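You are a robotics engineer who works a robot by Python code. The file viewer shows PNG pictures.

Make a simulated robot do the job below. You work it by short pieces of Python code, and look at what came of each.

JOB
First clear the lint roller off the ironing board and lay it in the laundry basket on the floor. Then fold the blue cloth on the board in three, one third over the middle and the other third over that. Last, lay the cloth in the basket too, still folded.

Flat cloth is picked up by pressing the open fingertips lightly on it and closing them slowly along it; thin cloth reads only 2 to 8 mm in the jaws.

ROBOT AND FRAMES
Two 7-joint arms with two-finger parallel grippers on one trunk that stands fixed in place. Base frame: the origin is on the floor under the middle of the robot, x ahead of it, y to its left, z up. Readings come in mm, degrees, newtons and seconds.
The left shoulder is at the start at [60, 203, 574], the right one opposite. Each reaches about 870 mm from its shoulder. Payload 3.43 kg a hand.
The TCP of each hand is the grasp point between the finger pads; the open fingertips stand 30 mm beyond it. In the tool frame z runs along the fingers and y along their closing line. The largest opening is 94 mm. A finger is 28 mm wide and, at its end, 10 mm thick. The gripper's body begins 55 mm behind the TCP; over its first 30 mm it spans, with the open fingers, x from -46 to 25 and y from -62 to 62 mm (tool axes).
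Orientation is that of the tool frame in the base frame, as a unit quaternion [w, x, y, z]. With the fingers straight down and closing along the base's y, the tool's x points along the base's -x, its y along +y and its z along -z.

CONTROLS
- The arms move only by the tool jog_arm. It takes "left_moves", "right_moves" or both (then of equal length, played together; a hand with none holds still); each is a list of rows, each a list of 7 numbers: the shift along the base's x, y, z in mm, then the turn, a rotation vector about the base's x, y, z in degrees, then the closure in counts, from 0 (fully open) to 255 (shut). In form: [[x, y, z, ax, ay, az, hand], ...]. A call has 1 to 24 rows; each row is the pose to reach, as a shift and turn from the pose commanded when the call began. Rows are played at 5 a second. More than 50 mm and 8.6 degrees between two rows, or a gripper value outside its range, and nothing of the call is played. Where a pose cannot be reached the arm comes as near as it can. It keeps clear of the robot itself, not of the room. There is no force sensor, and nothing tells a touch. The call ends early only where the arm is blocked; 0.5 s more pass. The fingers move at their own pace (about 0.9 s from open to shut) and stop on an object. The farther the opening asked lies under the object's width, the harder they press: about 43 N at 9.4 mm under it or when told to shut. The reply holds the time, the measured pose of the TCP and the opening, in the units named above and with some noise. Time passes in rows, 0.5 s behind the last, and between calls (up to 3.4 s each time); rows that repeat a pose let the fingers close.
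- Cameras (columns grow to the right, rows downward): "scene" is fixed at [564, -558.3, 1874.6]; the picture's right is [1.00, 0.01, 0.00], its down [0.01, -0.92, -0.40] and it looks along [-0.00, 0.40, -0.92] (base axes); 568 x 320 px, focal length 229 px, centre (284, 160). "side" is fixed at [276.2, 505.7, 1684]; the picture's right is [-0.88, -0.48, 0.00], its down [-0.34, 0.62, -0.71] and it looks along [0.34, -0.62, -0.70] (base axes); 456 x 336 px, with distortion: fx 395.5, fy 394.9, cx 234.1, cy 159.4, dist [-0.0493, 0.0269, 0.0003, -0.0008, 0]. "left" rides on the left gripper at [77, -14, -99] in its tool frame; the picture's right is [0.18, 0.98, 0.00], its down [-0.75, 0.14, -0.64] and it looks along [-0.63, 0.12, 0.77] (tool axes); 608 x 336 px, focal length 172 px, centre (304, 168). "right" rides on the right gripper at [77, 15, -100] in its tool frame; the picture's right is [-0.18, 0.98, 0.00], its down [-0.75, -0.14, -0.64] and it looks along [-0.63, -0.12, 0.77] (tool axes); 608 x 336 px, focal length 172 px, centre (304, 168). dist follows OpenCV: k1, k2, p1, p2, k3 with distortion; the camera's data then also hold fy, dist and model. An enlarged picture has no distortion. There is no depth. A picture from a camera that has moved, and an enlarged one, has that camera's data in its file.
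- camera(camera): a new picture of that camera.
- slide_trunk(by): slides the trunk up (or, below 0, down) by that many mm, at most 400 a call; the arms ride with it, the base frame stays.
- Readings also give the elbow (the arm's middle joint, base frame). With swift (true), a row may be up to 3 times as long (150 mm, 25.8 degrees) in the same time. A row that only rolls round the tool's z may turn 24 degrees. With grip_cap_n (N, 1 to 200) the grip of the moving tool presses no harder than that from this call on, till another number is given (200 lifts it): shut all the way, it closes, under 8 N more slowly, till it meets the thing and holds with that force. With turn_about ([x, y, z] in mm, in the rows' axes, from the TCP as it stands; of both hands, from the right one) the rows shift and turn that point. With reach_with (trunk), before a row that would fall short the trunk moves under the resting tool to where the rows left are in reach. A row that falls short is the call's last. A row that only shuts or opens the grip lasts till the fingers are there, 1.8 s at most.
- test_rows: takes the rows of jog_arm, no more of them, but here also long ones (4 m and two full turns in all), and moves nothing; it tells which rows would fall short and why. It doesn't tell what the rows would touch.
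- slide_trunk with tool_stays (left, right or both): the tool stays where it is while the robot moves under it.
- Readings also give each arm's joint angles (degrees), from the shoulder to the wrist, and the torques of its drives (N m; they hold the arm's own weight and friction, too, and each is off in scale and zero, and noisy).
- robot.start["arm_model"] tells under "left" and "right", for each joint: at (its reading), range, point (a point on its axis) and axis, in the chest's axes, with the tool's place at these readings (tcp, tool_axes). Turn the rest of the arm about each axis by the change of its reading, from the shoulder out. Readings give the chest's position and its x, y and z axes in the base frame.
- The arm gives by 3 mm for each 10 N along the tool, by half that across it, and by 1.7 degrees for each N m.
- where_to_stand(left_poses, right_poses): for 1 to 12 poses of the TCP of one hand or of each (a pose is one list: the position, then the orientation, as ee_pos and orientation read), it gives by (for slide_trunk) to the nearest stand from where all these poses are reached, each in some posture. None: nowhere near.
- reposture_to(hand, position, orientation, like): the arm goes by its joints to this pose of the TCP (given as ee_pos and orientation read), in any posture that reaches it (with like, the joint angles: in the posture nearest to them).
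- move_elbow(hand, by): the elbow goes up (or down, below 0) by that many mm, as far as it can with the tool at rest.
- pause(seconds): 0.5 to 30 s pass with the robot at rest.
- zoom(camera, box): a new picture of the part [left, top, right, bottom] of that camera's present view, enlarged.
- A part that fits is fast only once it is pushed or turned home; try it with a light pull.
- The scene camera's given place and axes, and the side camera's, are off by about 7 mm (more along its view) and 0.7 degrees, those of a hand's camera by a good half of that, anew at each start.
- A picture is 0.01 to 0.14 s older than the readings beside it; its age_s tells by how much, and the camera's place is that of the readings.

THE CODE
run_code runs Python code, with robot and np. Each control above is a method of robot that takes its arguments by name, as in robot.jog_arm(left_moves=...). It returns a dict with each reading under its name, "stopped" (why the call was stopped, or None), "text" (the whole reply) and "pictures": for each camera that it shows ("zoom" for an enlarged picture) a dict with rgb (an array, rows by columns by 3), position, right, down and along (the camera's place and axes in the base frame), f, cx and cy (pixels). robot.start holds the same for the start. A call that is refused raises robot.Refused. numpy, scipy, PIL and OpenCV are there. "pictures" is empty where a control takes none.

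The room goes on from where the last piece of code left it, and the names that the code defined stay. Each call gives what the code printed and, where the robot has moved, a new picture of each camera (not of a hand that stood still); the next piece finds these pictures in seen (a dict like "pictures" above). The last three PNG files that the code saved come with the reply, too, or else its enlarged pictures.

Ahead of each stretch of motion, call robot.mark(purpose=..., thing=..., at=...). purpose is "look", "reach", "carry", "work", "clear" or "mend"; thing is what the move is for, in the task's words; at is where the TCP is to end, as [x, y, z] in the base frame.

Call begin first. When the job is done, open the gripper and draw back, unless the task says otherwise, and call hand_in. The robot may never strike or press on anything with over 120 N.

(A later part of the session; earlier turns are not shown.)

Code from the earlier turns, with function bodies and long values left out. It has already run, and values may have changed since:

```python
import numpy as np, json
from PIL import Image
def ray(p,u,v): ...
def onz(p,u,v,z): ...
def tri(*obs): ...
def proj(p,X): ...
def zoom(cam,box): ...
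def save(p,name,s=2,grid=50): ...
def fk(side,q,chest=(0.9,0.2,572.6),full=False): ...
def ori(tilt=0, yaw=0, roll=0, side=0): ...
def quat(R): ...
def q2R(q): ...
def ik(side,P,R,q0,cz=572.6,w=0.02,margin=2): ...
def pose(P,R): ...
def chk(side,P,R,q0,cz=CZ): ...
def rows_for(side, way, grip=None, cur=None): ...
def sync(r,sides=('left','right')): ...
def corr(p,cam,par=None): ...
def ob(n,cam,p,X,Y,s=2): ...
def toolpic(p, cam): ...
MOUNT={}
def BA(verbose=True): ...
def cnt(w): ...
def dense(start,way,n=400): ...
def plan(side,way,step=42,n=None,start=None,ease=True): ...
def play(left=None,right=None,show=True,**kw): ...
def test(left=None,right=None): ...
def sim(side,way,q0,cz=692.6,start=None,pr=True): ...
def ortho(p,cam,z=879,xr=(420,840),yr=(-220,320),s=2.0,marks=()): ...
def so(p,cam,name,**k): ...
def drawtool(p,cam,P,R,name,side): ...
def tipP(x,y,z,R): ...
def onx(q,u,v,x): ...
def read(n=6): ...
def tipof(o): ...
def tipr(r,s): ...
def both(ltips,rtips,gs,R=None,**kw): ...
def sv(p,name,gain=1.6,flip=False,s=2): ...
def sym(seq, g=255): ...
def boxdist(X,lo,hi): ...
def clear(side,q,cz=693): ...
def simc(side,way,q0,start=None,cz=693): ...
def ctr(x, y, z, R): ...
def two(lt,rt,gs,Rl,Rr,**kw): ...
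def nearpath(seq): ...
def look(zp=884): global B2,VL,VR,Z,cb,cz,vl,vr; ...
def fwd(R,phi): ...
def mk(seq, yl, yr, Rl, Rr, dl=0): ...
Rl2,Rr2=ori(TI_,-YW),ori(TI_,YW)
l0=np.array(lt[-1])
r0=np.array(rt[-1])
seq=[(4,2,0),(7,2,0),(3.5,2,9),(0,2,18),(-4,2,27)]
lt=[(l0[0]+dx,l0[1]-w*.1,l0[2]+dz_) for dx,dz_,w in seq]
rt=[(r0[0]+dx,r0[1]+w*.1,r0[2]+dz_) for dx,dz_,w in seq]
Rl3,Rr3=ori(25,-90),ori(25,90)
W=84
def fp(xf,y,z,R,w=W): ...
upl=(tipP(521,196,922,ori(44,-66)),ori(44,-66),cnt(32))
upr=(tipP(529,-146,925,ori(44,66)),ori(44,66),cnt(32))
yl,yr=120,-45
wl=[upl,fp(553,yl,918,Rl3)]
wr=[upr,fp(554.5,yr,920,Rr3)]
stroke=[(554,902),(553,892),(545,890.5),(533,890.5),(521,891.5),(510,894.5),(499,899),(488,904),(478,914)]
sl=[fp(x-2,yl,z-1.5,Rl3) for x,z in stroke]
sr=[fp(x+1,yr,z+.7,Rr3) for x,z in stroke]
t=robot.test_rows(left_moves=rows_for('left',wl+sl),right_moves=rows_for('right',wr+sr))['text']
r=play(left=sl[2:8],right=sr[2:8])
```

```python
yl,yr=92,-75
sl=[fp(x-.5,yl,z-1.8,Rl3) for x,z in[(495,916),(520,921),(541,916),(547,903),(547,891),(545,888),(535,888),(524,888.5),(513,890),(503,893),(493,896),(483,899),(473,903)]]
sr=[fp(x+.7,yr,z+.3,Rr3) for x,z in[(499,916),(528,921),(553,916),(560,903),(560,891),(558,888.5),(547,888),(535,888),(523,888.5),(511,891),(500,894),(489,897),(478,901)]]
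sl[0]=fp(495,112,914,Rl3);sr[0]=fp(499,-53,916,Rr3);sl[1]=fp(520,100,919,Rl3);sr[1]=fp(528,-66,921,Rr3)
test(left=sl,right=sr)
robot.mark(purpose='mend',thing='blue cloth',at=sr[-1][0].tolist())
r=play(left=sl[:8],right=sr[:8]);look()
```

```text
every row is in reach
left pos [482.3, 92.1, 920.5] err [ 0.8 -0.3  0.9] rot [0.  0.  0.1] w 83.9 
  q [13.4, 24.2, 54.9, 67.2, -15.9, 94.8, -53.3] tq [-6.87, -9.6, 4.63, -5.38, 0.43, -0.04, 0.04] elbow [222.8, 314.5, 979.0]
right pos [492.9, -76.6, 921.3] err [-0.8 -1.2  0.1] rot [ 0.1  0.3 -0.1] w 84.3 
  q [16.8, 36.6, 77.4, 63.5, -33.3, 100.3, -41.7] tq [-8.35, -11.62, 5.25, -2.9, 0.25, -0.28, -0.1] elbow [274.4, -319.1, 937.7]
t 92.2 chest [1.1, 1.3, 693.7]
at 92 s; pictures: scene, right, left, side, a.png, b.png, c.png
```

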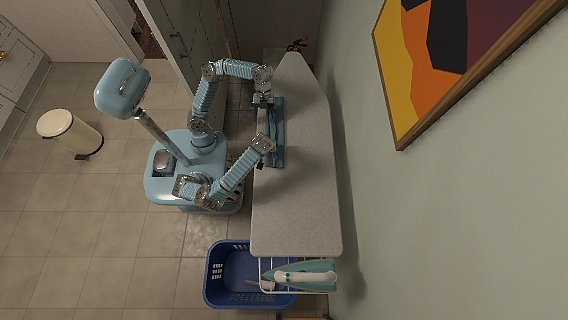

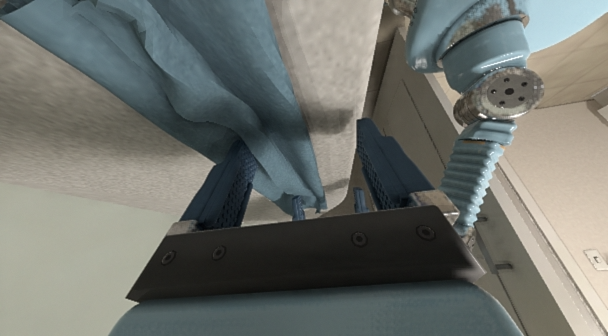

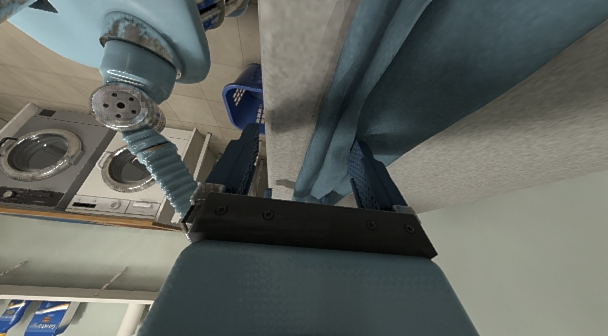

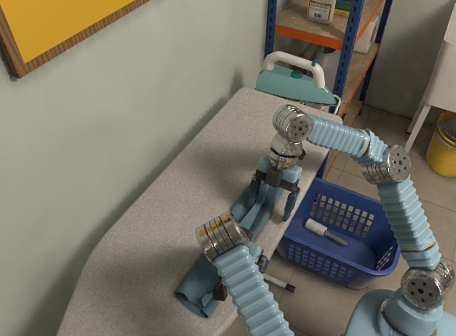

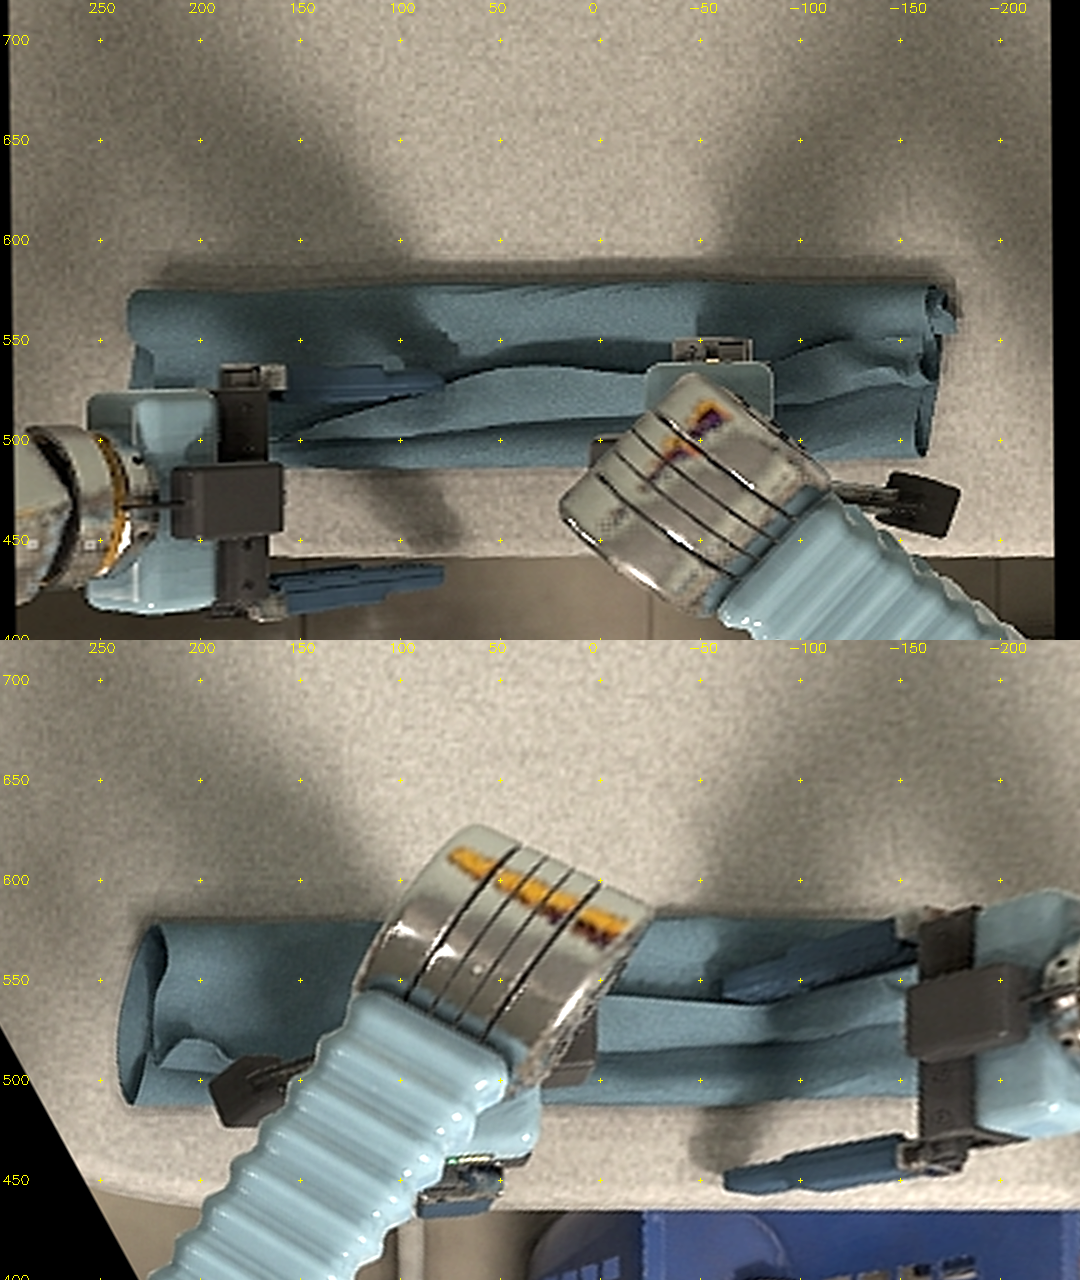

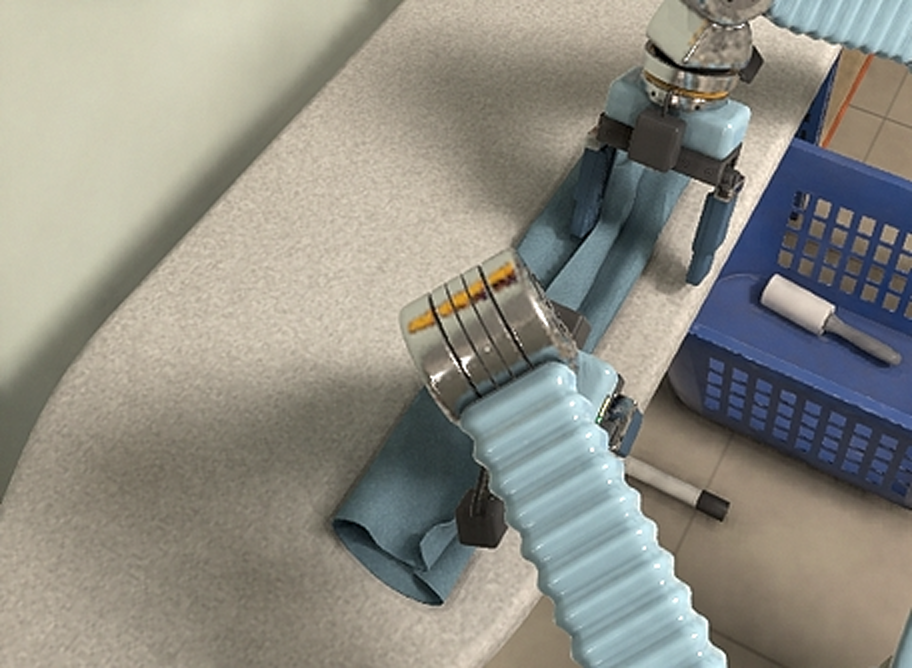

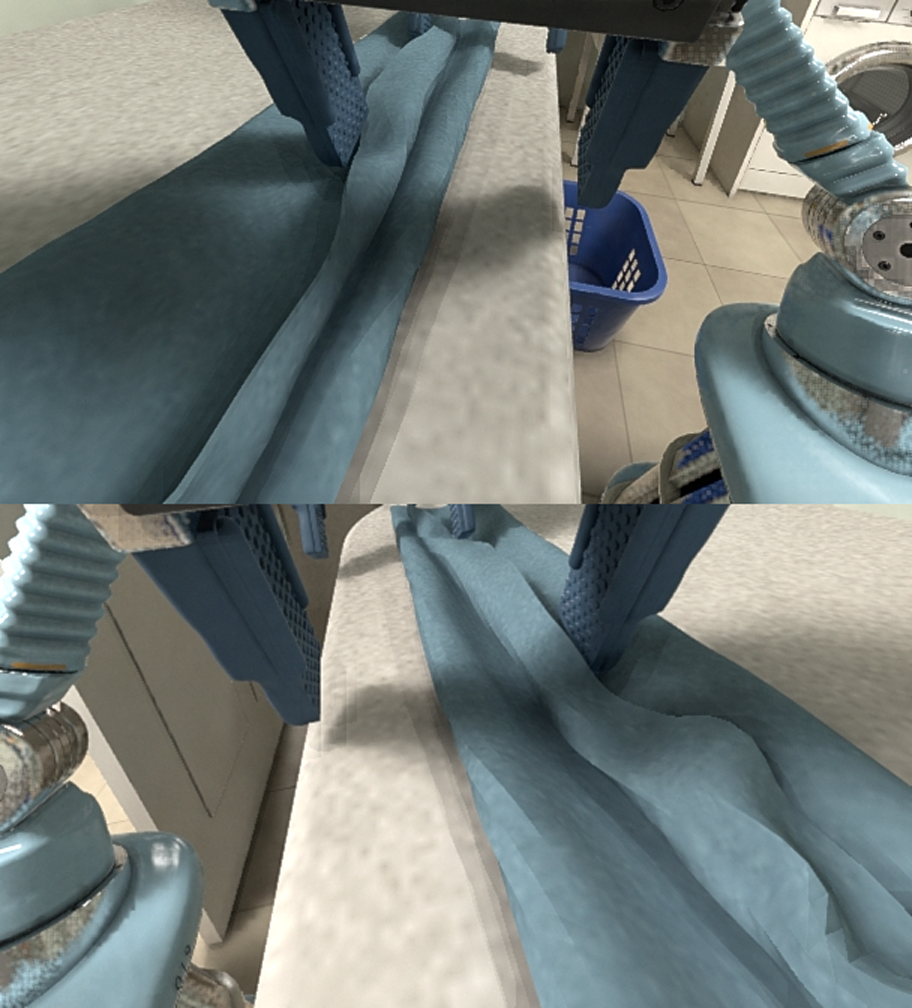

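```python
sl=[fp(x-.5,yl,z-1.8,Rl3) for x,z in[(514,888.5),(504,889.5),(495,891.5),(486,894.5),(477,898),(468,904)]]
sr=[fp(x+.7,yr,z+.3,Rr3) for x,z in[(523,888),(511,888.5),(500,890.5),(490,893.5),(481,897),(472,903)]]
r=play(left=sl,right=sr);look()
```

```text
left pos [427.1, 92.8, 935.9] err [1.6 0.4 0.8] rot [0.  0.  0.1] w 83.9 
  q [20.0, 13.8, 57.4, 76.7, -7.7, 92.7, -54.2] tq [-6.24, -7.21, 3.77, -6.3, 0.32, -0.02, 0.1] elbow [166.1, 320.2, 1001.3]
right pos [431.3, -74.7, 935.5] err [ 0.6  0.7 -0.7] rot [-0.   0.4 -0.2] w 84.3 
  q [27.0, 28.8, 85.3, 75.3, -26.0, 96.7, -37.5] tq [-6.95, -9.47, 5.02, -3.34, 0.23, -0.41, -0.05] elbow [226.7, -347.2, 961.8]
t 94.0 chest [0.7, 1.3, 693.5]
at 94 s; pictures: scene, right, left, side, a.png, b.png, c.png
```

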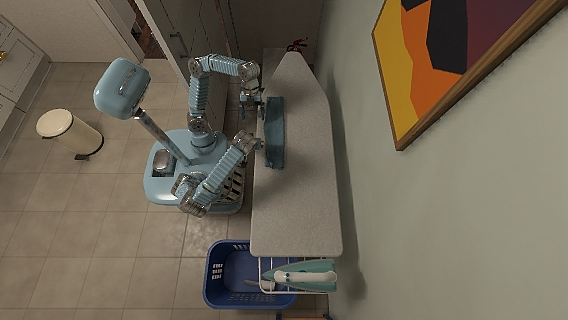

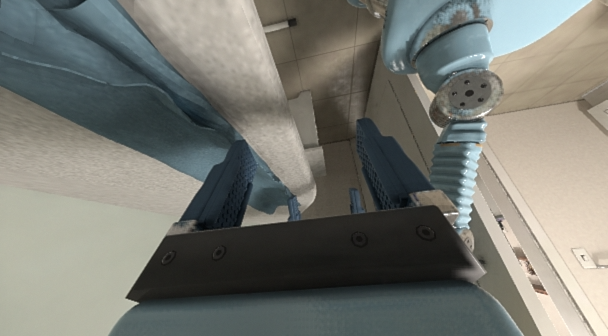

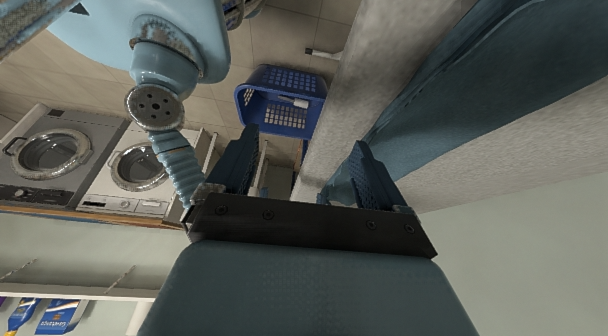

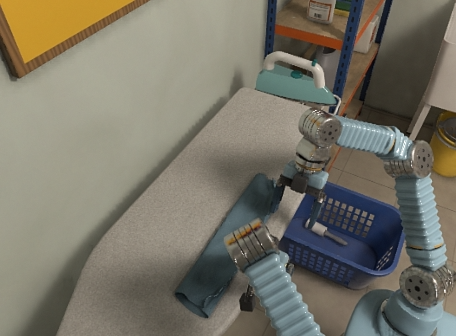

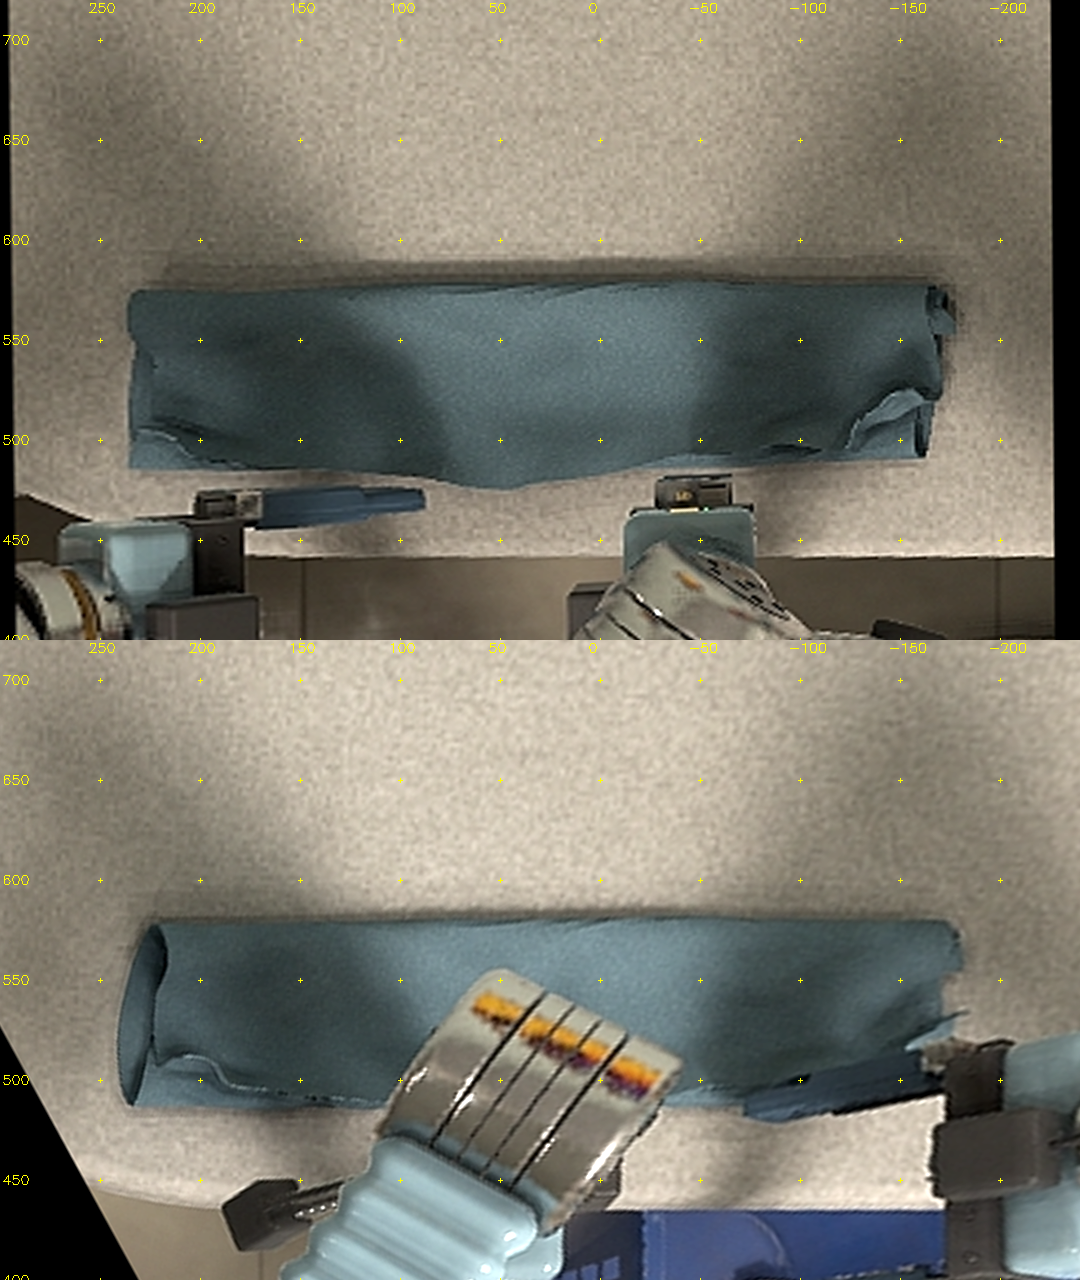

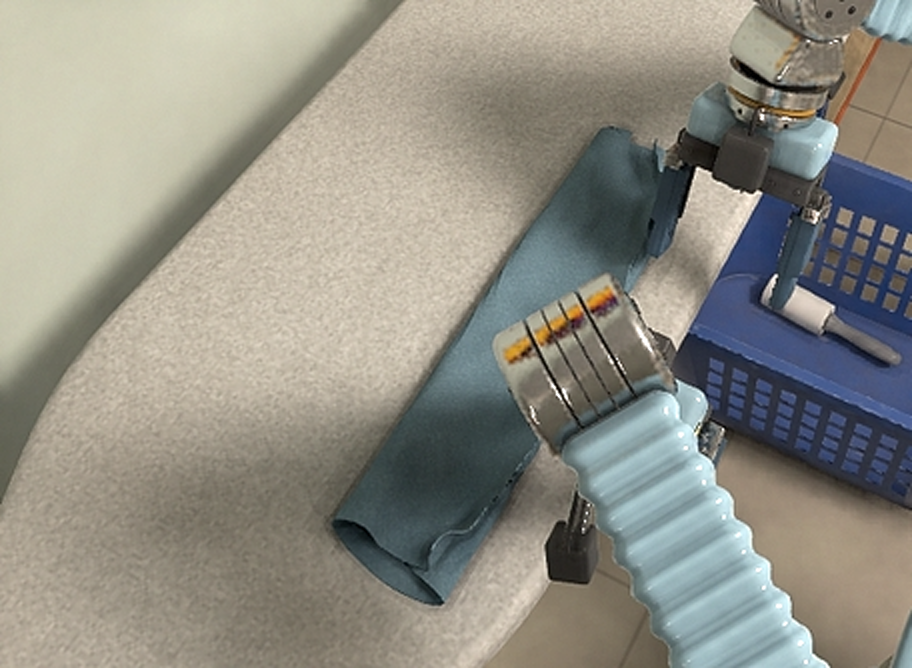

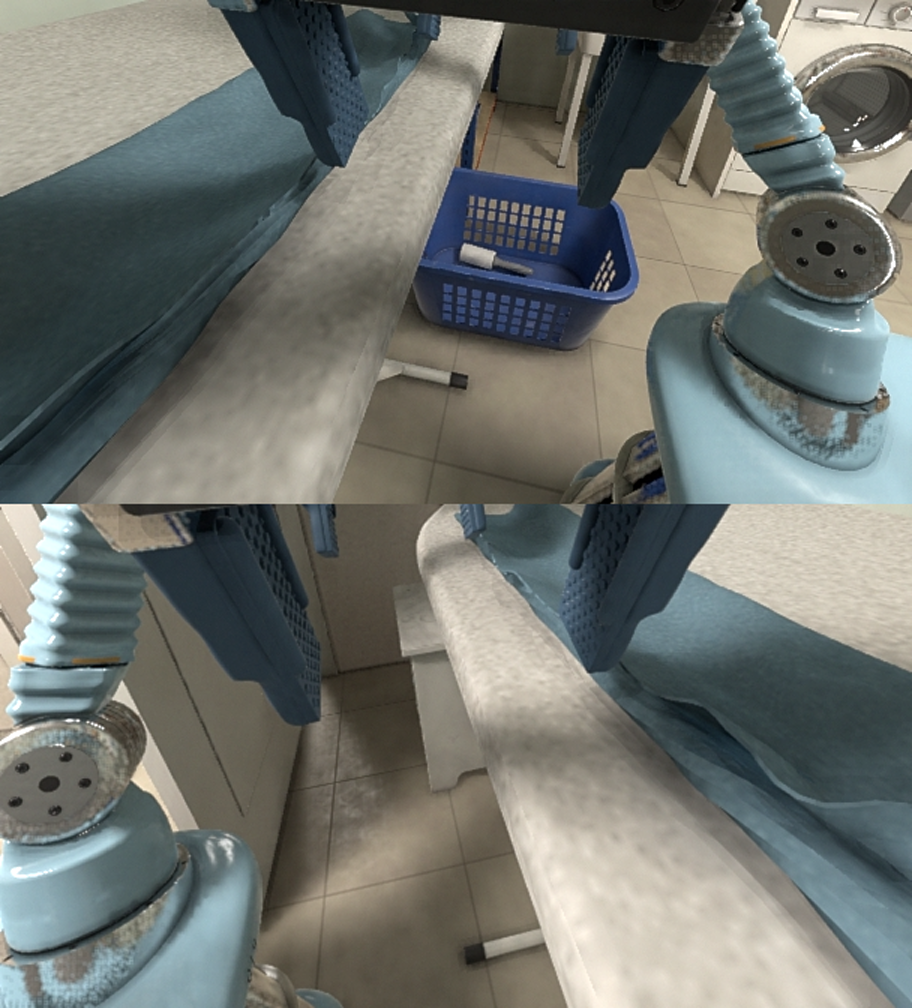

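```python
Z1=zoom('scene',[252,145,302,178]);Z2=zoom('side',[170,270,240,325]);Z3=zoom('side',[240,165,300,215])
sv(Z1,'a.png');sv(Z2,'b.png');sv(Z3,'c.png')
```

```text
at 94 s; pictures: a.png, b.png, c.png
```

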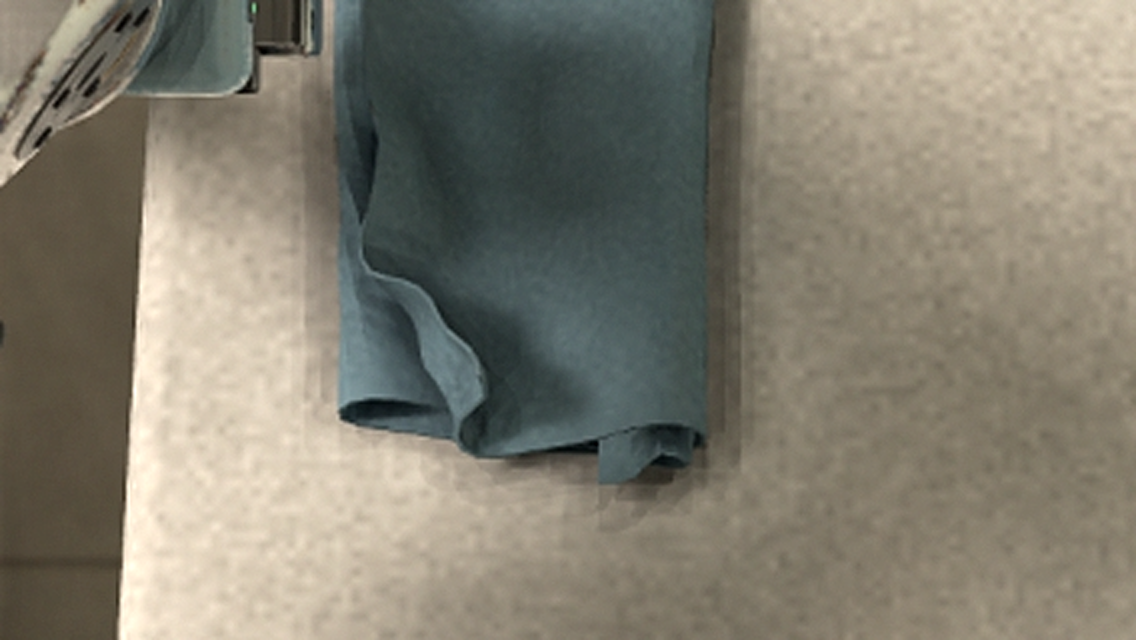

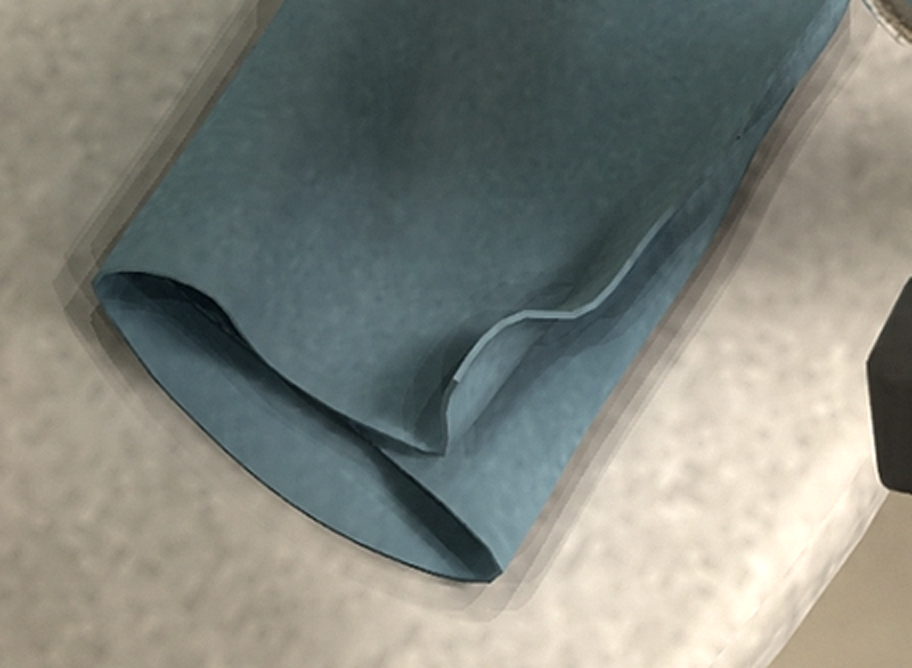

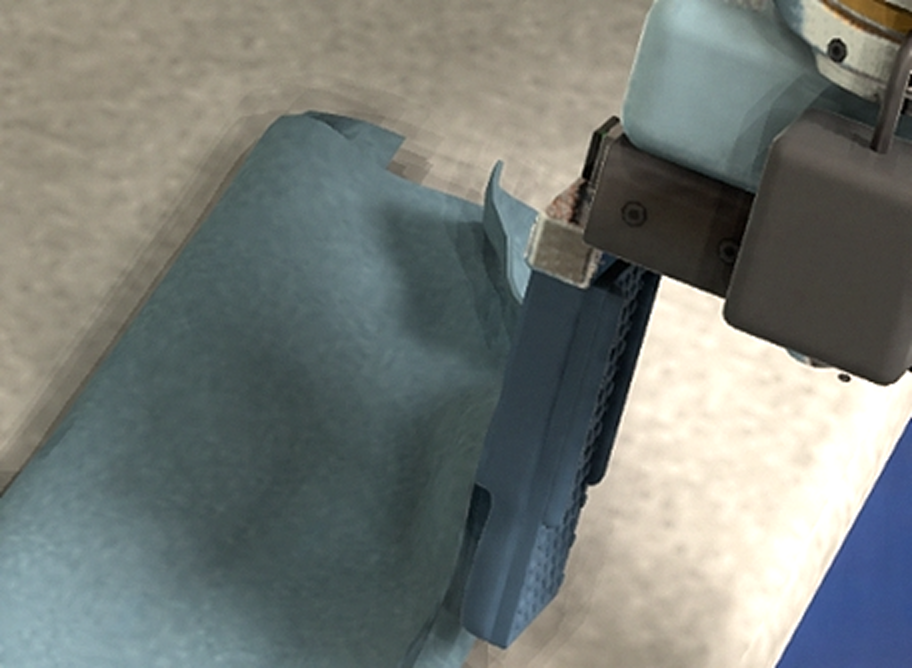

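```python
pl_=[(476,112,918),(494,150,926),(510,190,925),(518,214,915),(519,218,900),(518,218,890),(511,218,889),(502,218,890.5),(493,218,892.5),(484,218,895),(476,218,900),(470,220,910)]
pr_=[(482,-88,918),(502,-116,928),(524,-146,927),(537,-163,916),(539,-166,900),(537,-166,888.5),(527,-166,887.5),(516,-166,888),(505,-166,890),(495,-166,892.5),(486,-166,896),(480,-168,906)]
sl=[fp(x-1,y,z-1.5,Rl3) for x,y,z in pl_];sr=[fp(x+.5,y,z+.3,Rr3) for x,y,z in pr_]
t=robot.test_rows(left_moves=rows_for('left',sl),right_moves=rows_for('right',sr))['text'];print(t)
if t.startswith('every'):
    robot.mark(purpose='work',thing='blue cloth',at=sr[-1][0].tolist())
    r=play(left=sl,right=sr);look()
```

```text
every row is in reach
left pos [427.0, 220.1, 942.7] err [ 0.  -0.3  1.3] rot [0.  0.  0.1] w 83.9 
  q [37.0, 8.2, 53.3, 71.4, -1.8, 102.2, -74.4] tq [-5.47, -7.41, 3.62, -6.13, 0.41, 0.11, 0.09] elbow [135.3, 334.2, 1004.2]
right pos [437.9, -167.9, 938.8] err [-0.6  0.5 -0.4] rot [ 0.1  0.3 -0.2] w 84.3 
  q [42.4, 26.4, 89.8, 72.4, -23.5, 102.5, -49.4] tq [-6.39, -9.72, 4.85, -3.26, 0.3, -0.25, -0.05] elbow [197.3, -379.0, 957.4]
t 97.0 chest [2.2, 0.5, 692.1]
at 97 s; pictures: scene, right, left, side, a.png, b.png, c.png
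```

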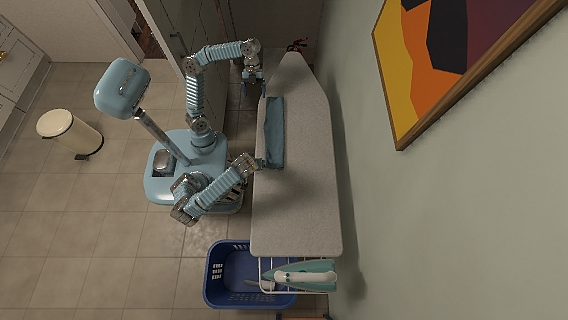

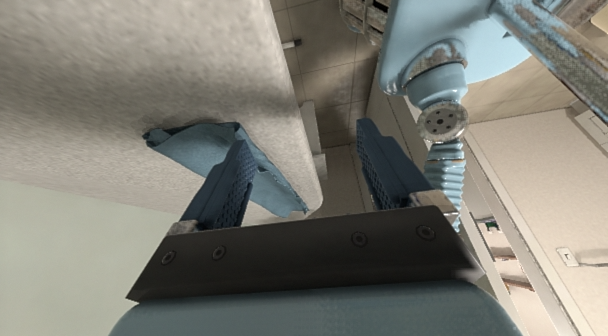

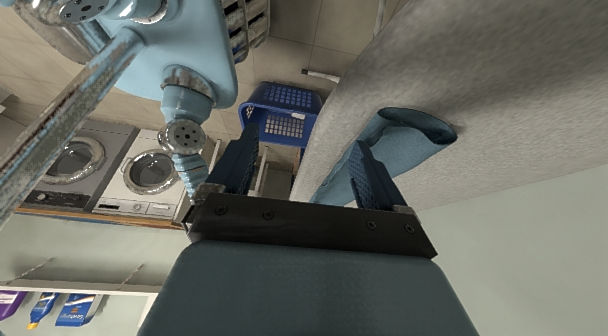

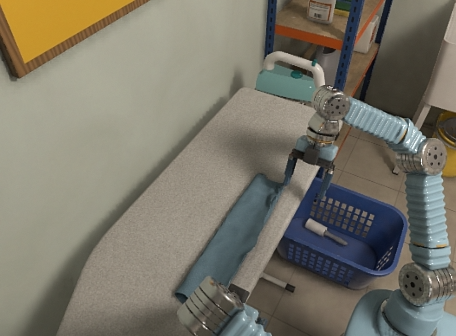

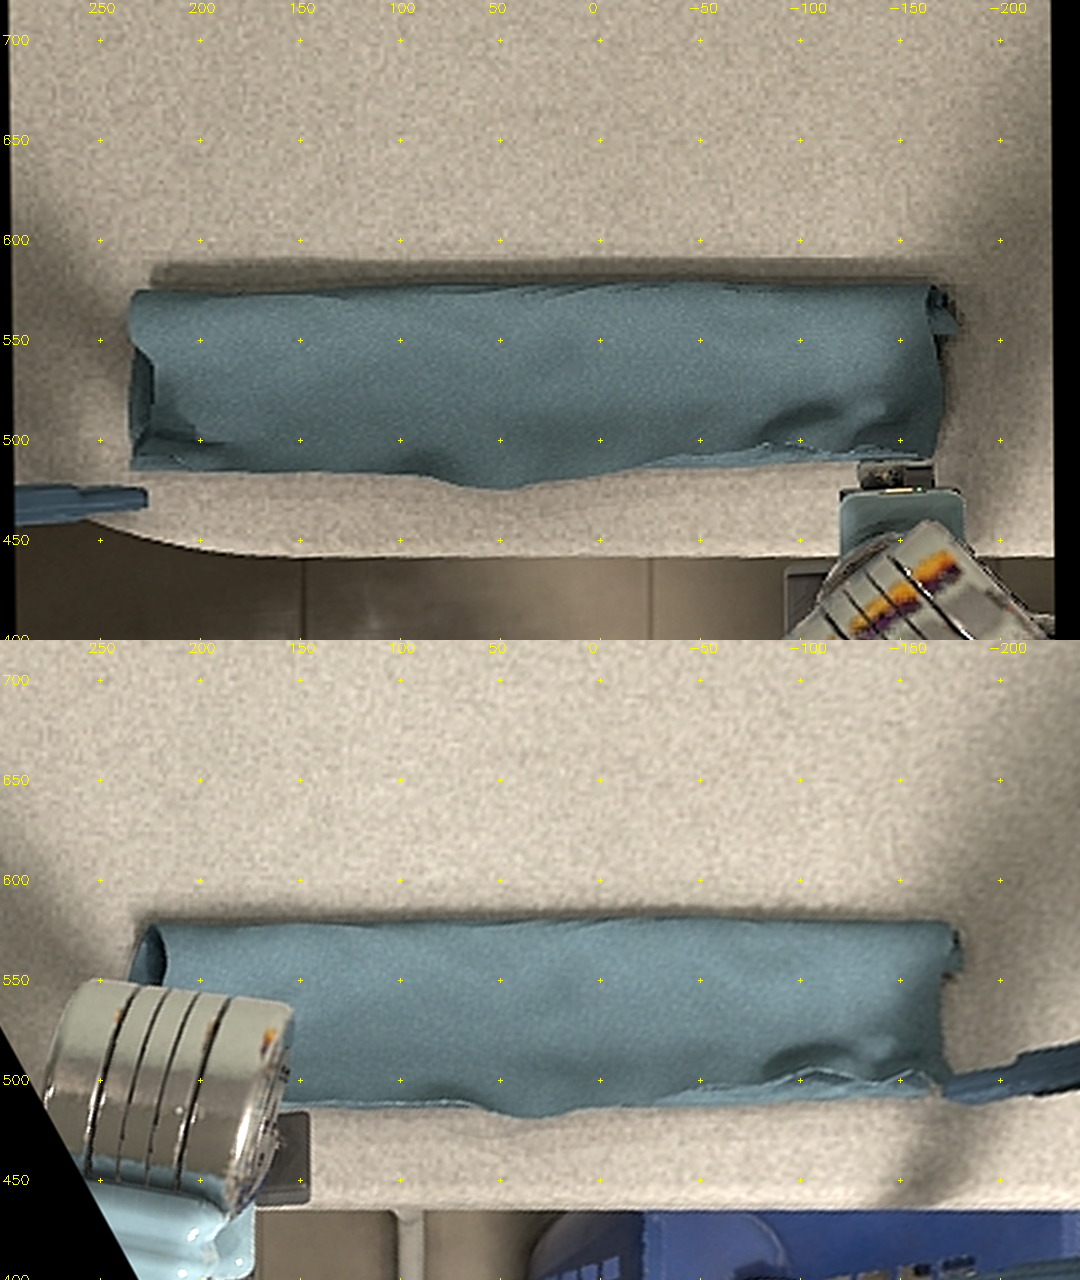

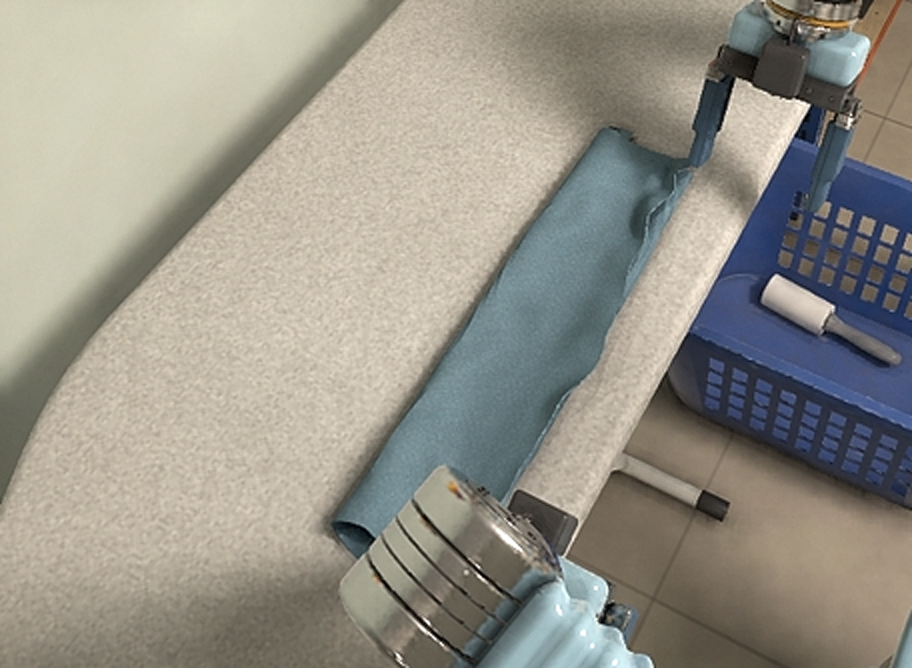

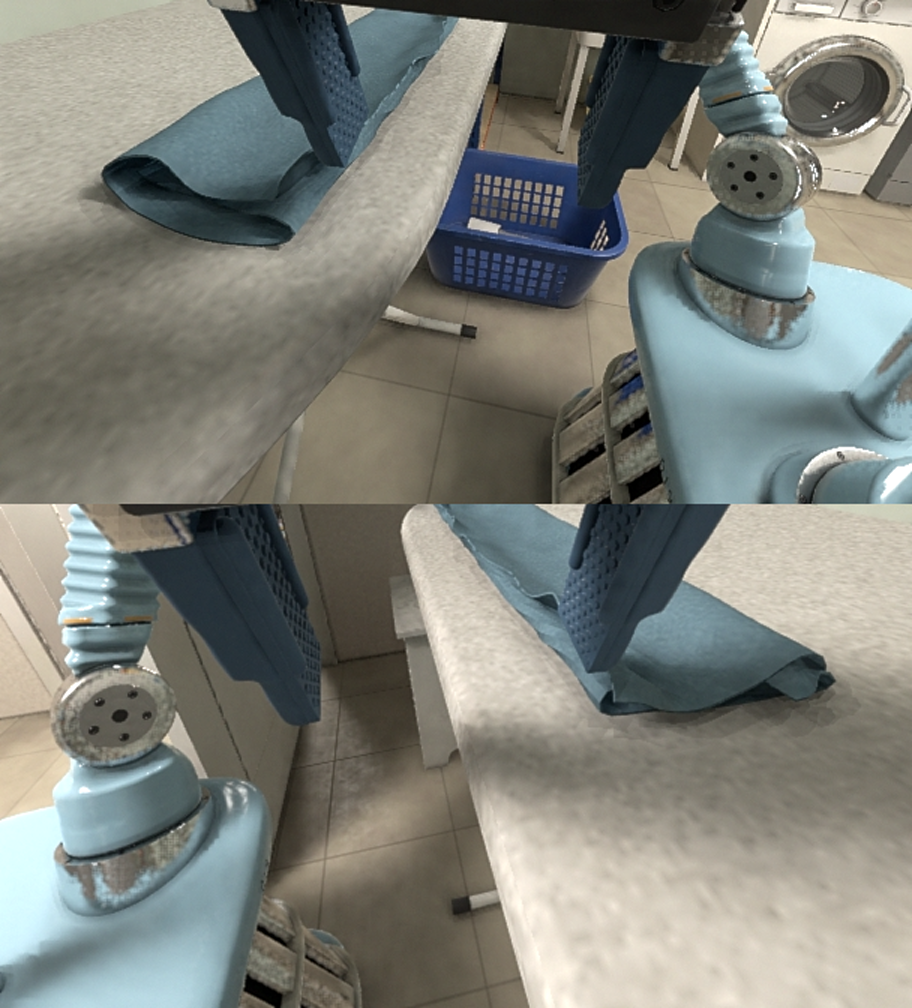

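```python
def tp(x,y,z,side,yaw,w=0,tilt=8):
    R=ori(tilt,yaw,0,side);return (np.array([x,y,z],float)-30*R[:,2],R,cnt(w))
appr=[tp(485,-158,925,4,45,68,15),tp(533,-148,906,4,0,56)]
pinch=[tp(533,-148,880,4,0,56),tp(533,-124,880,4,0)]
lift=[tp(533,-120,930,10,0),tp(530,-108,1040,38,-12),tp(520,-100,1160,68,-35),tp(495,-105,1262,92,-58)]
carry=[tp(390,-190,1245,88,-80),tp(335,-400,1060,62,-90),tp(335,-570,800,36,-90),tp(400,-608,560,26,-90),tp(565,-612,400,22,-90)]
lay=[tp(545,-612,350,20,-90),tp(420,-612,240,14,-90),tp(300,-612,120,8,-90),tp(210,-612,14,4,-90)]
test(right=appr+pinch+lift+carry+lay)
o=sim('right',appr+pinch+lift+carry+lay,r['right_joint angles'],cz=693)
print(np.array([clear('right',q) for q in o]).min(0))
```

```text
nd (1 is at the shoulder); short by 10.0 mm and 2.0 degrees; another posture of the arm reaches the last pose; with reach_with the robot looks for a place from which the rows are in reach)
[ 445. -168.  944.] [ 40.  25.  86.  71. -25. 102. -44.] 0.0 elbow [ 197. -371.  962.] wrist [ 438. -251. 1134.]
[ 452. -168.  948.] [ 37.  24.  83.  69. -26. 102. -37.] 0.0 elbow [ 198. -363.  967.] wrist [ 439. -245. 1139.]
[ 459. -167.  950.] [ 33.  24.  80.  67. -27. 103. -31.] 0.0 elbow [ 200. -355.  970.] wrist [ 440. -238. 1144.]
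[ 466. -167.  952.] [ 29.  24.  76.  66. -30. 103. -24.] 0.0 elbow [ 204. -347.  973.] wrist [ 443. -230. 1148.]
[ 473. -166.  954.] [ 25.  24.  73.  64. -32. 104. -17.] 0.0 elbow [ 210. -339.  974.] wrist [ 447. -222. 1151.]
[ 482. -165.  954.] [ 21.  25.  69.  62. -35. 106.  -9.] 0.0 elbow [ 217. -329.  974.] wrist [ 453. -212. 1154.]
[ 491. -163.  953.] [ 17.  26.  66.  59. -37. 106.  -2.] 0.0 elbow [ 225. -321.  973.] wrist [ 461. -204. 1154.]
[ 502. -160.  952.] [ 13.  27.  64.  57. -39. 107.   5.] 0.0 elbow [ 235. -311.  971.] wrist [ 470. -196. 1154.]
[ 512. -156.  950.] [  9.  29.  61.  54. -42. 109.  12.] 0.0 elbow [ 245. -300.  969.] wrist [ 480. -186. 1152.]
[ 521. -153.  946.] [  6.  31.  58.  52. -44. 109.  19.] 0.0 elbow [ 254. -290.  966.] wrist [ 489. -177. 1149.]
[ 527. -151.  941.] [  4.  32.  56.  51. -45. 110.  26.] 0.0 elbow [ 259. -283.  965.] wrist [ 497. -170. 1145.]
[ 529. -150.  928.] [  5.  31.  55.  54. -44. 108.  32.] 0.0 elbow [ 257. -287.  965.] wrist [ 500. -165. 1132.]
[ 529. -126.  910.] [  5.  31.  55.  59. -43. 104.  36.] 0.0 elbow [ 259. -287.  964.] wrist [ 500. -142. 1114.]
[ 529. -125.  949.] [ -0.  34.  55.  46. -44. 111.  34.] 0.0 elbow [ 268. -267.  962.] wrist [ 500. -157. 1152.]
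[ 528. -125.  989.] [ -9.  35.  46.  31. -37. 114.  32.] 0.0 elbow [ 270. -240.  966.] wrist [ 495. -182. 1185.]
[ 527. -125. 1015.] [-22.  34.   2.  21.  -3. 114.  27.] 1.0 elbow [ 267. -215.  971.] wrist [ 486. -203. 1202.]
[ 525. -125. 1039.] [-20.  34.   5.  16.   0. 114.  32.] 3.1 elbow [ 270. -218.  968.] wrist [ 475. -223. 1212.]
[ 522. -125. 1062.] [-19.  34.   5.  13.   6. 113.  37.] 4.4 elbow [ 270. -223.  968.] wrist [ 464. -241. 1220.]
[ 519. -125. 1085.] [-19.  32.   5.  13.   8. 108.  42.] 2.0 elbow [ 262. -228.  973.] wrist [ 448. -251. 1231.]
[ 516. -124. 1107.] [-20.  35.   5.   3.   9. 109.  48.] 0.4 elbow [ 273. -216.  966.] wrist [ 430. -257. 1240.]
[ 511. -122. 1129.] [-21.  34.   6.   3.   8. 104.  53.] 5.4 elbow [ 265. -217.  972.] wrist [ 414. -261. 1250.]
[ 506. -121. 1150.] [-22.  32.   7.   3.   6. 100.  57.] 10.7 elbow [ 256. -217.  978.] wrist [ 398. -262. 1260.]
[ 501. -120. 1171.] [-24.  31.   8.   3.   3.  95.  62.] 16.1 elbow [ 247. -215.  984.] wrist [ 381. -260. 1270.]
[ 495. -119. 1195.] [-27.  29.   9.   3.  -2.  90.  66.] 20.1 elbow [ 236. -210.  991.] wrist [ 361. -252. 1282.]
[ 489. -118. 1227.] [-32.  28.   9.   3. -10.  83.  71.] 22.2 elbow [ 222. -201.  999.] wrist [ 336. -238. 1295.]
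[ 481. -118. 1249.] [-36.  27.  11.   3. -20.  78.  76.] 26.2 elbow [ 210. -192. 1005.] wrist [ 316. -224. 1304.]
[ 470. -117. 1261.] [-40.  27.  15.   3. -33.  74.  81.] 36.6 elbow [ 198. -181. 1010.] wrist [ 299. -207. 1311.]
[ 446. -126. 1260.] [-47.  26.  21.   3. -52.  77.  87.] 44.8 elbow [ 176. -170. 1018.] wrist [ 266. -191. 1323.]
[ 408. -148. 1256.] [-53.  24.  29.   3. -73.  83.  90.] 52.4 elbow [ 147. -168. 1027.] wrist [ 222. -190. 1336.]
[ 379. -169. 1251.] [-58.  22.  39.   3. -92.  88.  91.] 57.7 elbow [ 123. -171. 1032.] wrist [ 189. -194. 1343.]
[ 353. -204. 1241.] [ -62.   20.   47.    3. -109.   94.   90.] 60.7 elbow [ 104. -181. 1036.] wrist [ 162. -210. 1348.]
[ 340. -236. 1223.] [ -60.   18.   58.    3. -120.  100.   87.] 63.4 elbow [  95. -198. 1037.] wrist [ 153. -241. 1348.]
[ 329. -270. 1198.] [ -56.   15.   68.    3. -128.  105.   84.] 70.5 elbow [  90. -218. 1038.] wrist [ 148. -275. 1346.]
[ 322. -300. 1172.] [ -49.   13.   78.    3. -133.  109.   81.] 78.5 elbow [  89. -236. 1036.] wrist [ 147. -307. 1342.]
[ 315. -329. 1144.] [ -38.   11.   89.    3. -135.  113.   77.] 87.4 elbow [  91. -253. 1034.] wrist [ 150. -341. 1335.]
[ 311. -357. 1115.] [-25.   8.  35.   3. -71. 114.  74.] 96.2 elbow [ 124. -268. 1027.] wrist [ 156. -374. 1326.]
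[ 309. -389. 1082.] [-11.   8. -26.   3.  -1. 114.  69.] 109.3 elbow [ 144. -318. 1008.] wrist [ 170. -414. 1311.]
[ 309. -413. 1055.] [ 10.  10.  -9.   3.   0. 114.  65.] 119.1 elbow [ 151. -337.  999.] wrist [ 184. -449. 1296.]
[ 309. -442. 1022.] [ 32.   9.  11.  10.  -0. 114.  60.] 120.8 elbow [ 137. -356.  994.] wrist [ 193. -493. 1276.]
[ 310. -467.  993.] [ 41. -33.  -0.  97.  18.  59.  42.] 0.0 elbow [ -56. -214. 1019.] wrist [ 147. -439. 1117.]
[ 311. -496.  956.] [ 41. -29.  -3.  98.  17.  58.  38.] 0.0 elbow [ -44. -230. 1022.] wrist [ 157. -467. 1091.]
[ 312. -517.  925.] [ 41. -26.  -6.  99.  16.  57.  35.] 0.0 elbow [ -32. -243. 1024.] wrist [ 166. -489. 1069.]
[ 314. -540.  887.] [ 41. -23.  -8. 101.  15.  55.  31.] 0.0 elbow [ -17. -259. 1026.] wrist [ 177. -512. 1040.]
[ 316. -558.  849.] [ 42. -19. -10. 102.  14.  52.  29.] 0.0 elbow [  -1. -274. 1026.] wrist [ 189. -530. 1010.]
[ 319. -569.  810.] [ 42. -16. -11. 104.  14.  49.  27.] 0.0 elbow [  13. -288. 1025.] wrist [ 201. -541.  977.]
[ 325. -579.  768.] [ 42. -12. -13. 107.  15.  44.  24.] 0.0 elbow [  29. -304. 1023.] wrist [ 212. -551.  939.]
[ 333. -586.  732.] [ 42.  -8. -14. 109.  16.  39.  21.] 0.0 elbow [  46. -319. 1018.] wrist [ 225. -558.  906.]
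[ 346. -594.  688.] [ 42.  -2. -14. 110.  18.  34.  18.] 0.0 elbow [  70. -340. 1010.] wrist [ 243. -565.  865.]
[ 358. -598.  652.] [ 43.   3. -14. 110.  20.  30.  16.] 0.0 elbow [  92. -358. 1001.] wrist [ 260. -570.  832.]
[ 375. -602.  612.] [ 43.   9. -14. 109.  21.  26.  15.] 0.0 elbow [ 118. -378.  986.] wrist [ 282. -574.  794.]
[ 394. -604.  576.] [ 42.  14. -13. 107.  22.  23.  16.] 0.0 elbow [ 144. -395.  968.] wrist [ 305. -576.  761.]
[ 420. -605.  550.] [ 40.  20. -13. 104.  22.  21.  18.] 0.0 elbow [ 170. -407.  950.] wrist [ 333. -577.  735.]
[ 454. -606.  526.] [ 37.  26. -15.  99.  21.  20.  21.] 0.0 elbow [ 201. -414.  928.] wrist [ 369. -578.  712.]
[ 490. -607.  503.] [ 34.  33. -17.  92.  21.  21.  25.] 0.0 elbow [ 234. -416.  903.] wrist [ 407. -579.  690.]
[ 523. -607.  479.] [ 32.  39. -18.  85.  21.  22.  29.] 0.0 elbow [ 263. -416.  875.] wrist [ 442. -579.  668.]
[ 551. -608.  443.] [ 31.  47. -19.  77.  21.  23.  31.] 0.0 elbow [ 291. -416.  837.] wrist [ 473. -580.  633.]
[ 548. -608.  405.] [ 33.  52. -18.  75.  21.  21.  31.] 0.0 elbow [ 300. -422.  811.] wrist [ 475. -580.  596.]
[ 527. -608.  366.] [ 35.  54. -17.  76.  21.  18.  28.] 0.0 elbow [ 299. -432.  793.] wrist [ 459. -580.  560.]
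[ 497. -608.  336.] [ 39.  56. -15.  79.  21.  14.  26.] 0.0 elbow [ 291. -444.  781.] wrist [ 435. -580.  531.]
[ 468. -608.  312.] [ 42.  56. -12.  82.  20.  11.  23.] 0.0 elbow [ 281. -457.  774.] wrist [ 410. -580.  509.]
[ 431. -608.  285.] [ 47.  57. -10.  85.  19.   7.  20.] 0.0 elbow [ 266. -472.  761.] wrist [ 379. -580.  483.]
[ 404. -608.  260.] [51. 59. -8. 86. 18.  5. 18.] 0.0 elbow [ 256. -483.  747.] wrist [ 356. -580.  460.]
[ 373. -608.  230.] [54. 62. -7. 86. 16.  2. 17.] 0.0 elbow [ 243. -494.  725.] wrist [ 330. -580.  430.]
[ 342. -608.  198.] [58. 66. -5. 85. 15.  0. 15.] 0.0 elbow [ 230. -503.  701.] wrist [ 304. -580.  400.]
[ 316. -608.  172.] [61. 69. -5. 83. 13. -1. 14.] 0.0 elbow [ 219. -509.  679.] wrist [ 284. -580.  374.]
[ 287. -608.  140.] [64. 73. -5. 80. 12. -2. 13.] 0.0 elbow [ 205. -513.  650.] wrist [ 260. -580.  343.]
[ 258. -608.  106.] [67. 78. -4. 76. 11. -2. 11.] 0.0 elbow [ 190. -514.  619.] wrist [ 235. -580.  310.]
[ 235. -608.   78.] [70. 82. -4. 71. 10. -2. 10.] 0.0 elbow [ 177. -511.  591.] wrist [ 216. -580.  282.]
[ 208. -608.   44.] [73. 88. -5. 64.  9. -0.  9.] 0.0 elbow [ 161. -503.  556.] wrist [ 193. -580.  248.]
[ 52  49 110]
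at 97 s; pictures: scene, side
```

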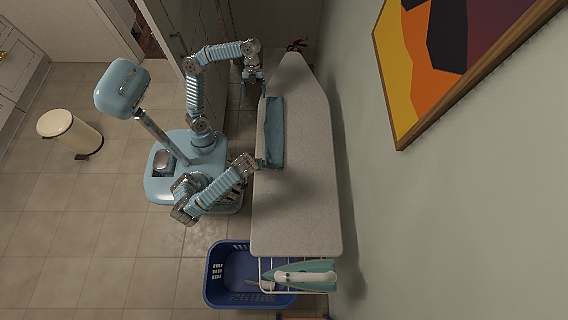

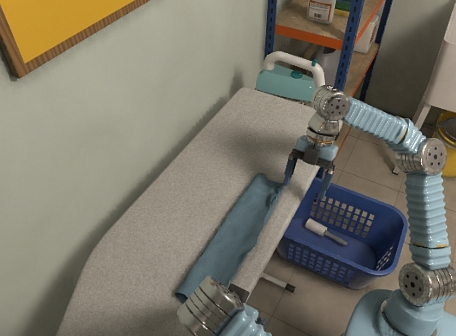

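```python
def tp(x,y,z,side,yaw,w=0,tilt=11):
    R=ori(tilt,yaw,0,side);return (np.array([x,y,z],float)-30*R[:,2],R,cnt(w))
appr=[tp(485,-158,925,4,45,68,17),tp(536,-148,906,4,0,56)]
pinch=[tp(536,-148,882,4,0,56),tp(536,-124,882,4,0)]
lift=[tp(535,-120,925,16,-9),tp(528,-112,1000,42,-28),tp(516,-106,1100,70,-46),tp(500,-106,1190,92,-60),tp(480,-112,1262,104,-70)]
carry=[tp(385,-200,1235,100,-82),tp(335,-400,1050,76,-90),tp(335,-570,800,44,-90),tp(400,-610,560,28,-90),tp(565,-615,400,22,-90)]
lay=[tp(545,-615,350,20,-90),tp(420,-615,240,14,-90),tp(300,-615,120,8,-90),tp(210,-615,14,4,-90)]
allw=appr+pinch+lift+carry+lay
print(robot.test_rows(right_moves=rows_for('right',allw))['text'][:400])
o=sim('right',allw,r['right_joint angles'],cz=693,pr=False);o=np.array(o)
print(np.array([clear('right',q) for q in o]).min(0));print(o.min(0).round(),o.max(0).round())
for q in o[::4]:
    p,T,pts=fk('right',q,(1.5,.3,693),True);print(p.round(),q.round(),pts[3].round(),pts[5].round(),round(np.linalg.norm(pts[5]-pts[1])))
P,R,_=lay[-1];m=MOUNT['right']
print('camera',P+R@m['position'],'body',[ (P+R@np.array([a,b,-55])).round() for a in(-46,25) for b in(-62,62)])
F3=zoom('scene',[196,230,346,316]);Image.fromarray(ortho(F3,'scene',z=15,xr=(50,700),yr=(-860,-400),s=1.5)).save('a.png')
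```

```text
every row is in reach
[ 34  31 108]
[  6. -46. -48.  54. -45.  -8. -44.] [ 75.  88.  87. 114.  54. 106.  82.]
[ 446. -168.  944.] [ 40.  25.  87.  71. -24. 102. -44.] [ 196. -372.  963.] [ 437. -251. 1133.] 580
[ 474. -166.  953.] [ 28.  23.  74.  65. -31. 102. -17.] [ 203. -343.  976.] [ 443. -226. 1149.] 595
[ 515. -156.  949.] [ 11.  28.  61.  57. -41. 105.  13.] [ 238. -307.  972.] [ 474. -188. 1150.] 615
[ 531. -126.  914.] [  7.  29.  56.  62. -43. 100.  38.] [ 248. -295.  969.] [ 489. -147. 1116.] 604
[ 521. -127.  993.] [ 16.  21.  61.  60. -28.  88.  54.] [ 205. -318.  986.] [ 445. -210. 1167.] 609
[ 504. -124. 1066.] [35.  2. 61. 73. -2. 59. 60.] [ 102. -311. 1019.] [ 368. -233. 1178.] 574
[ 481. -117. 1157.] [ 35. -16.  51.  84.  16.  29.  66.] [  17. -257. 1032.] [ 293. -200. 1180.] 539
[ 426. -129. 1252.] [ 50. -35.  52.  83.  20.  17.  82.] [ -33. -158. 1023.] [ 226. -147. 1209.] 544
[ 334. -252. 1197.] [ 33. -45.  26.  95.  17.  30.  75.] [-113. -170.  990.] [ 129. -234. 1187.] 499
[ 308. -370. 1084.] [ 24. -46.   7. 107.  12.  36.  63.] [-141. -204.  974.] [ 109. -335. 1123.] 452
[ 309. -482.  959.] [ 19. -38. -12. 110.   6.  40.  49.] [-116. -253.  986.] [ 130. -443. 1056.] 440
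[ 316. -566.  815.] [ 15. -24. -30. 111.   3.  39.  36.] [ -49. -305. 1005.] [ 176. -527.  963.] 437
[ 356. -598.  656.] [ 10.   1. -48. 114.  30.  25.   7.] [  83. -350. 1005.] [ 245. -559.  826.] 422
[ 452. -607.  527.] [ 21.  29. -36. 101.  51.  20.  -3.] [ 231. -384.  934.] [ 363. -568.  710.] 475
[ 549. -609.  404.] [ 21.  56. -37.  77.  52.  23.  11.] [ 333. -382.  808.] [ 475. -570.  594.] 563
[ 436. -609.  288.] [ 41.  58. -17.  86.  53.   6.  -9.] [ 286. -455.  765.] [ 382. -570.  484.] 532
[ 319. -609.  174.] [ 63.  68.  -1.  85.  41.  -7. -16.] [ 210. -514.  679.] [ 285. -570.  374.] 537
[ 209. -609.   43.] [ 75.  88.  -1.  66.  34.  -6. -20.] [ 151. -506.  555.] [ 193. -570.  246.] 595
camera [ 217.2 -514.9  127.7] body [array([ 142., -644.,  102.]), array([ 265., -644.,  110.]), array([ 143., -574.,   88.]), array([ 266., -574.,   97.])]
at 97 s; pictures: scene, side, a.png
```

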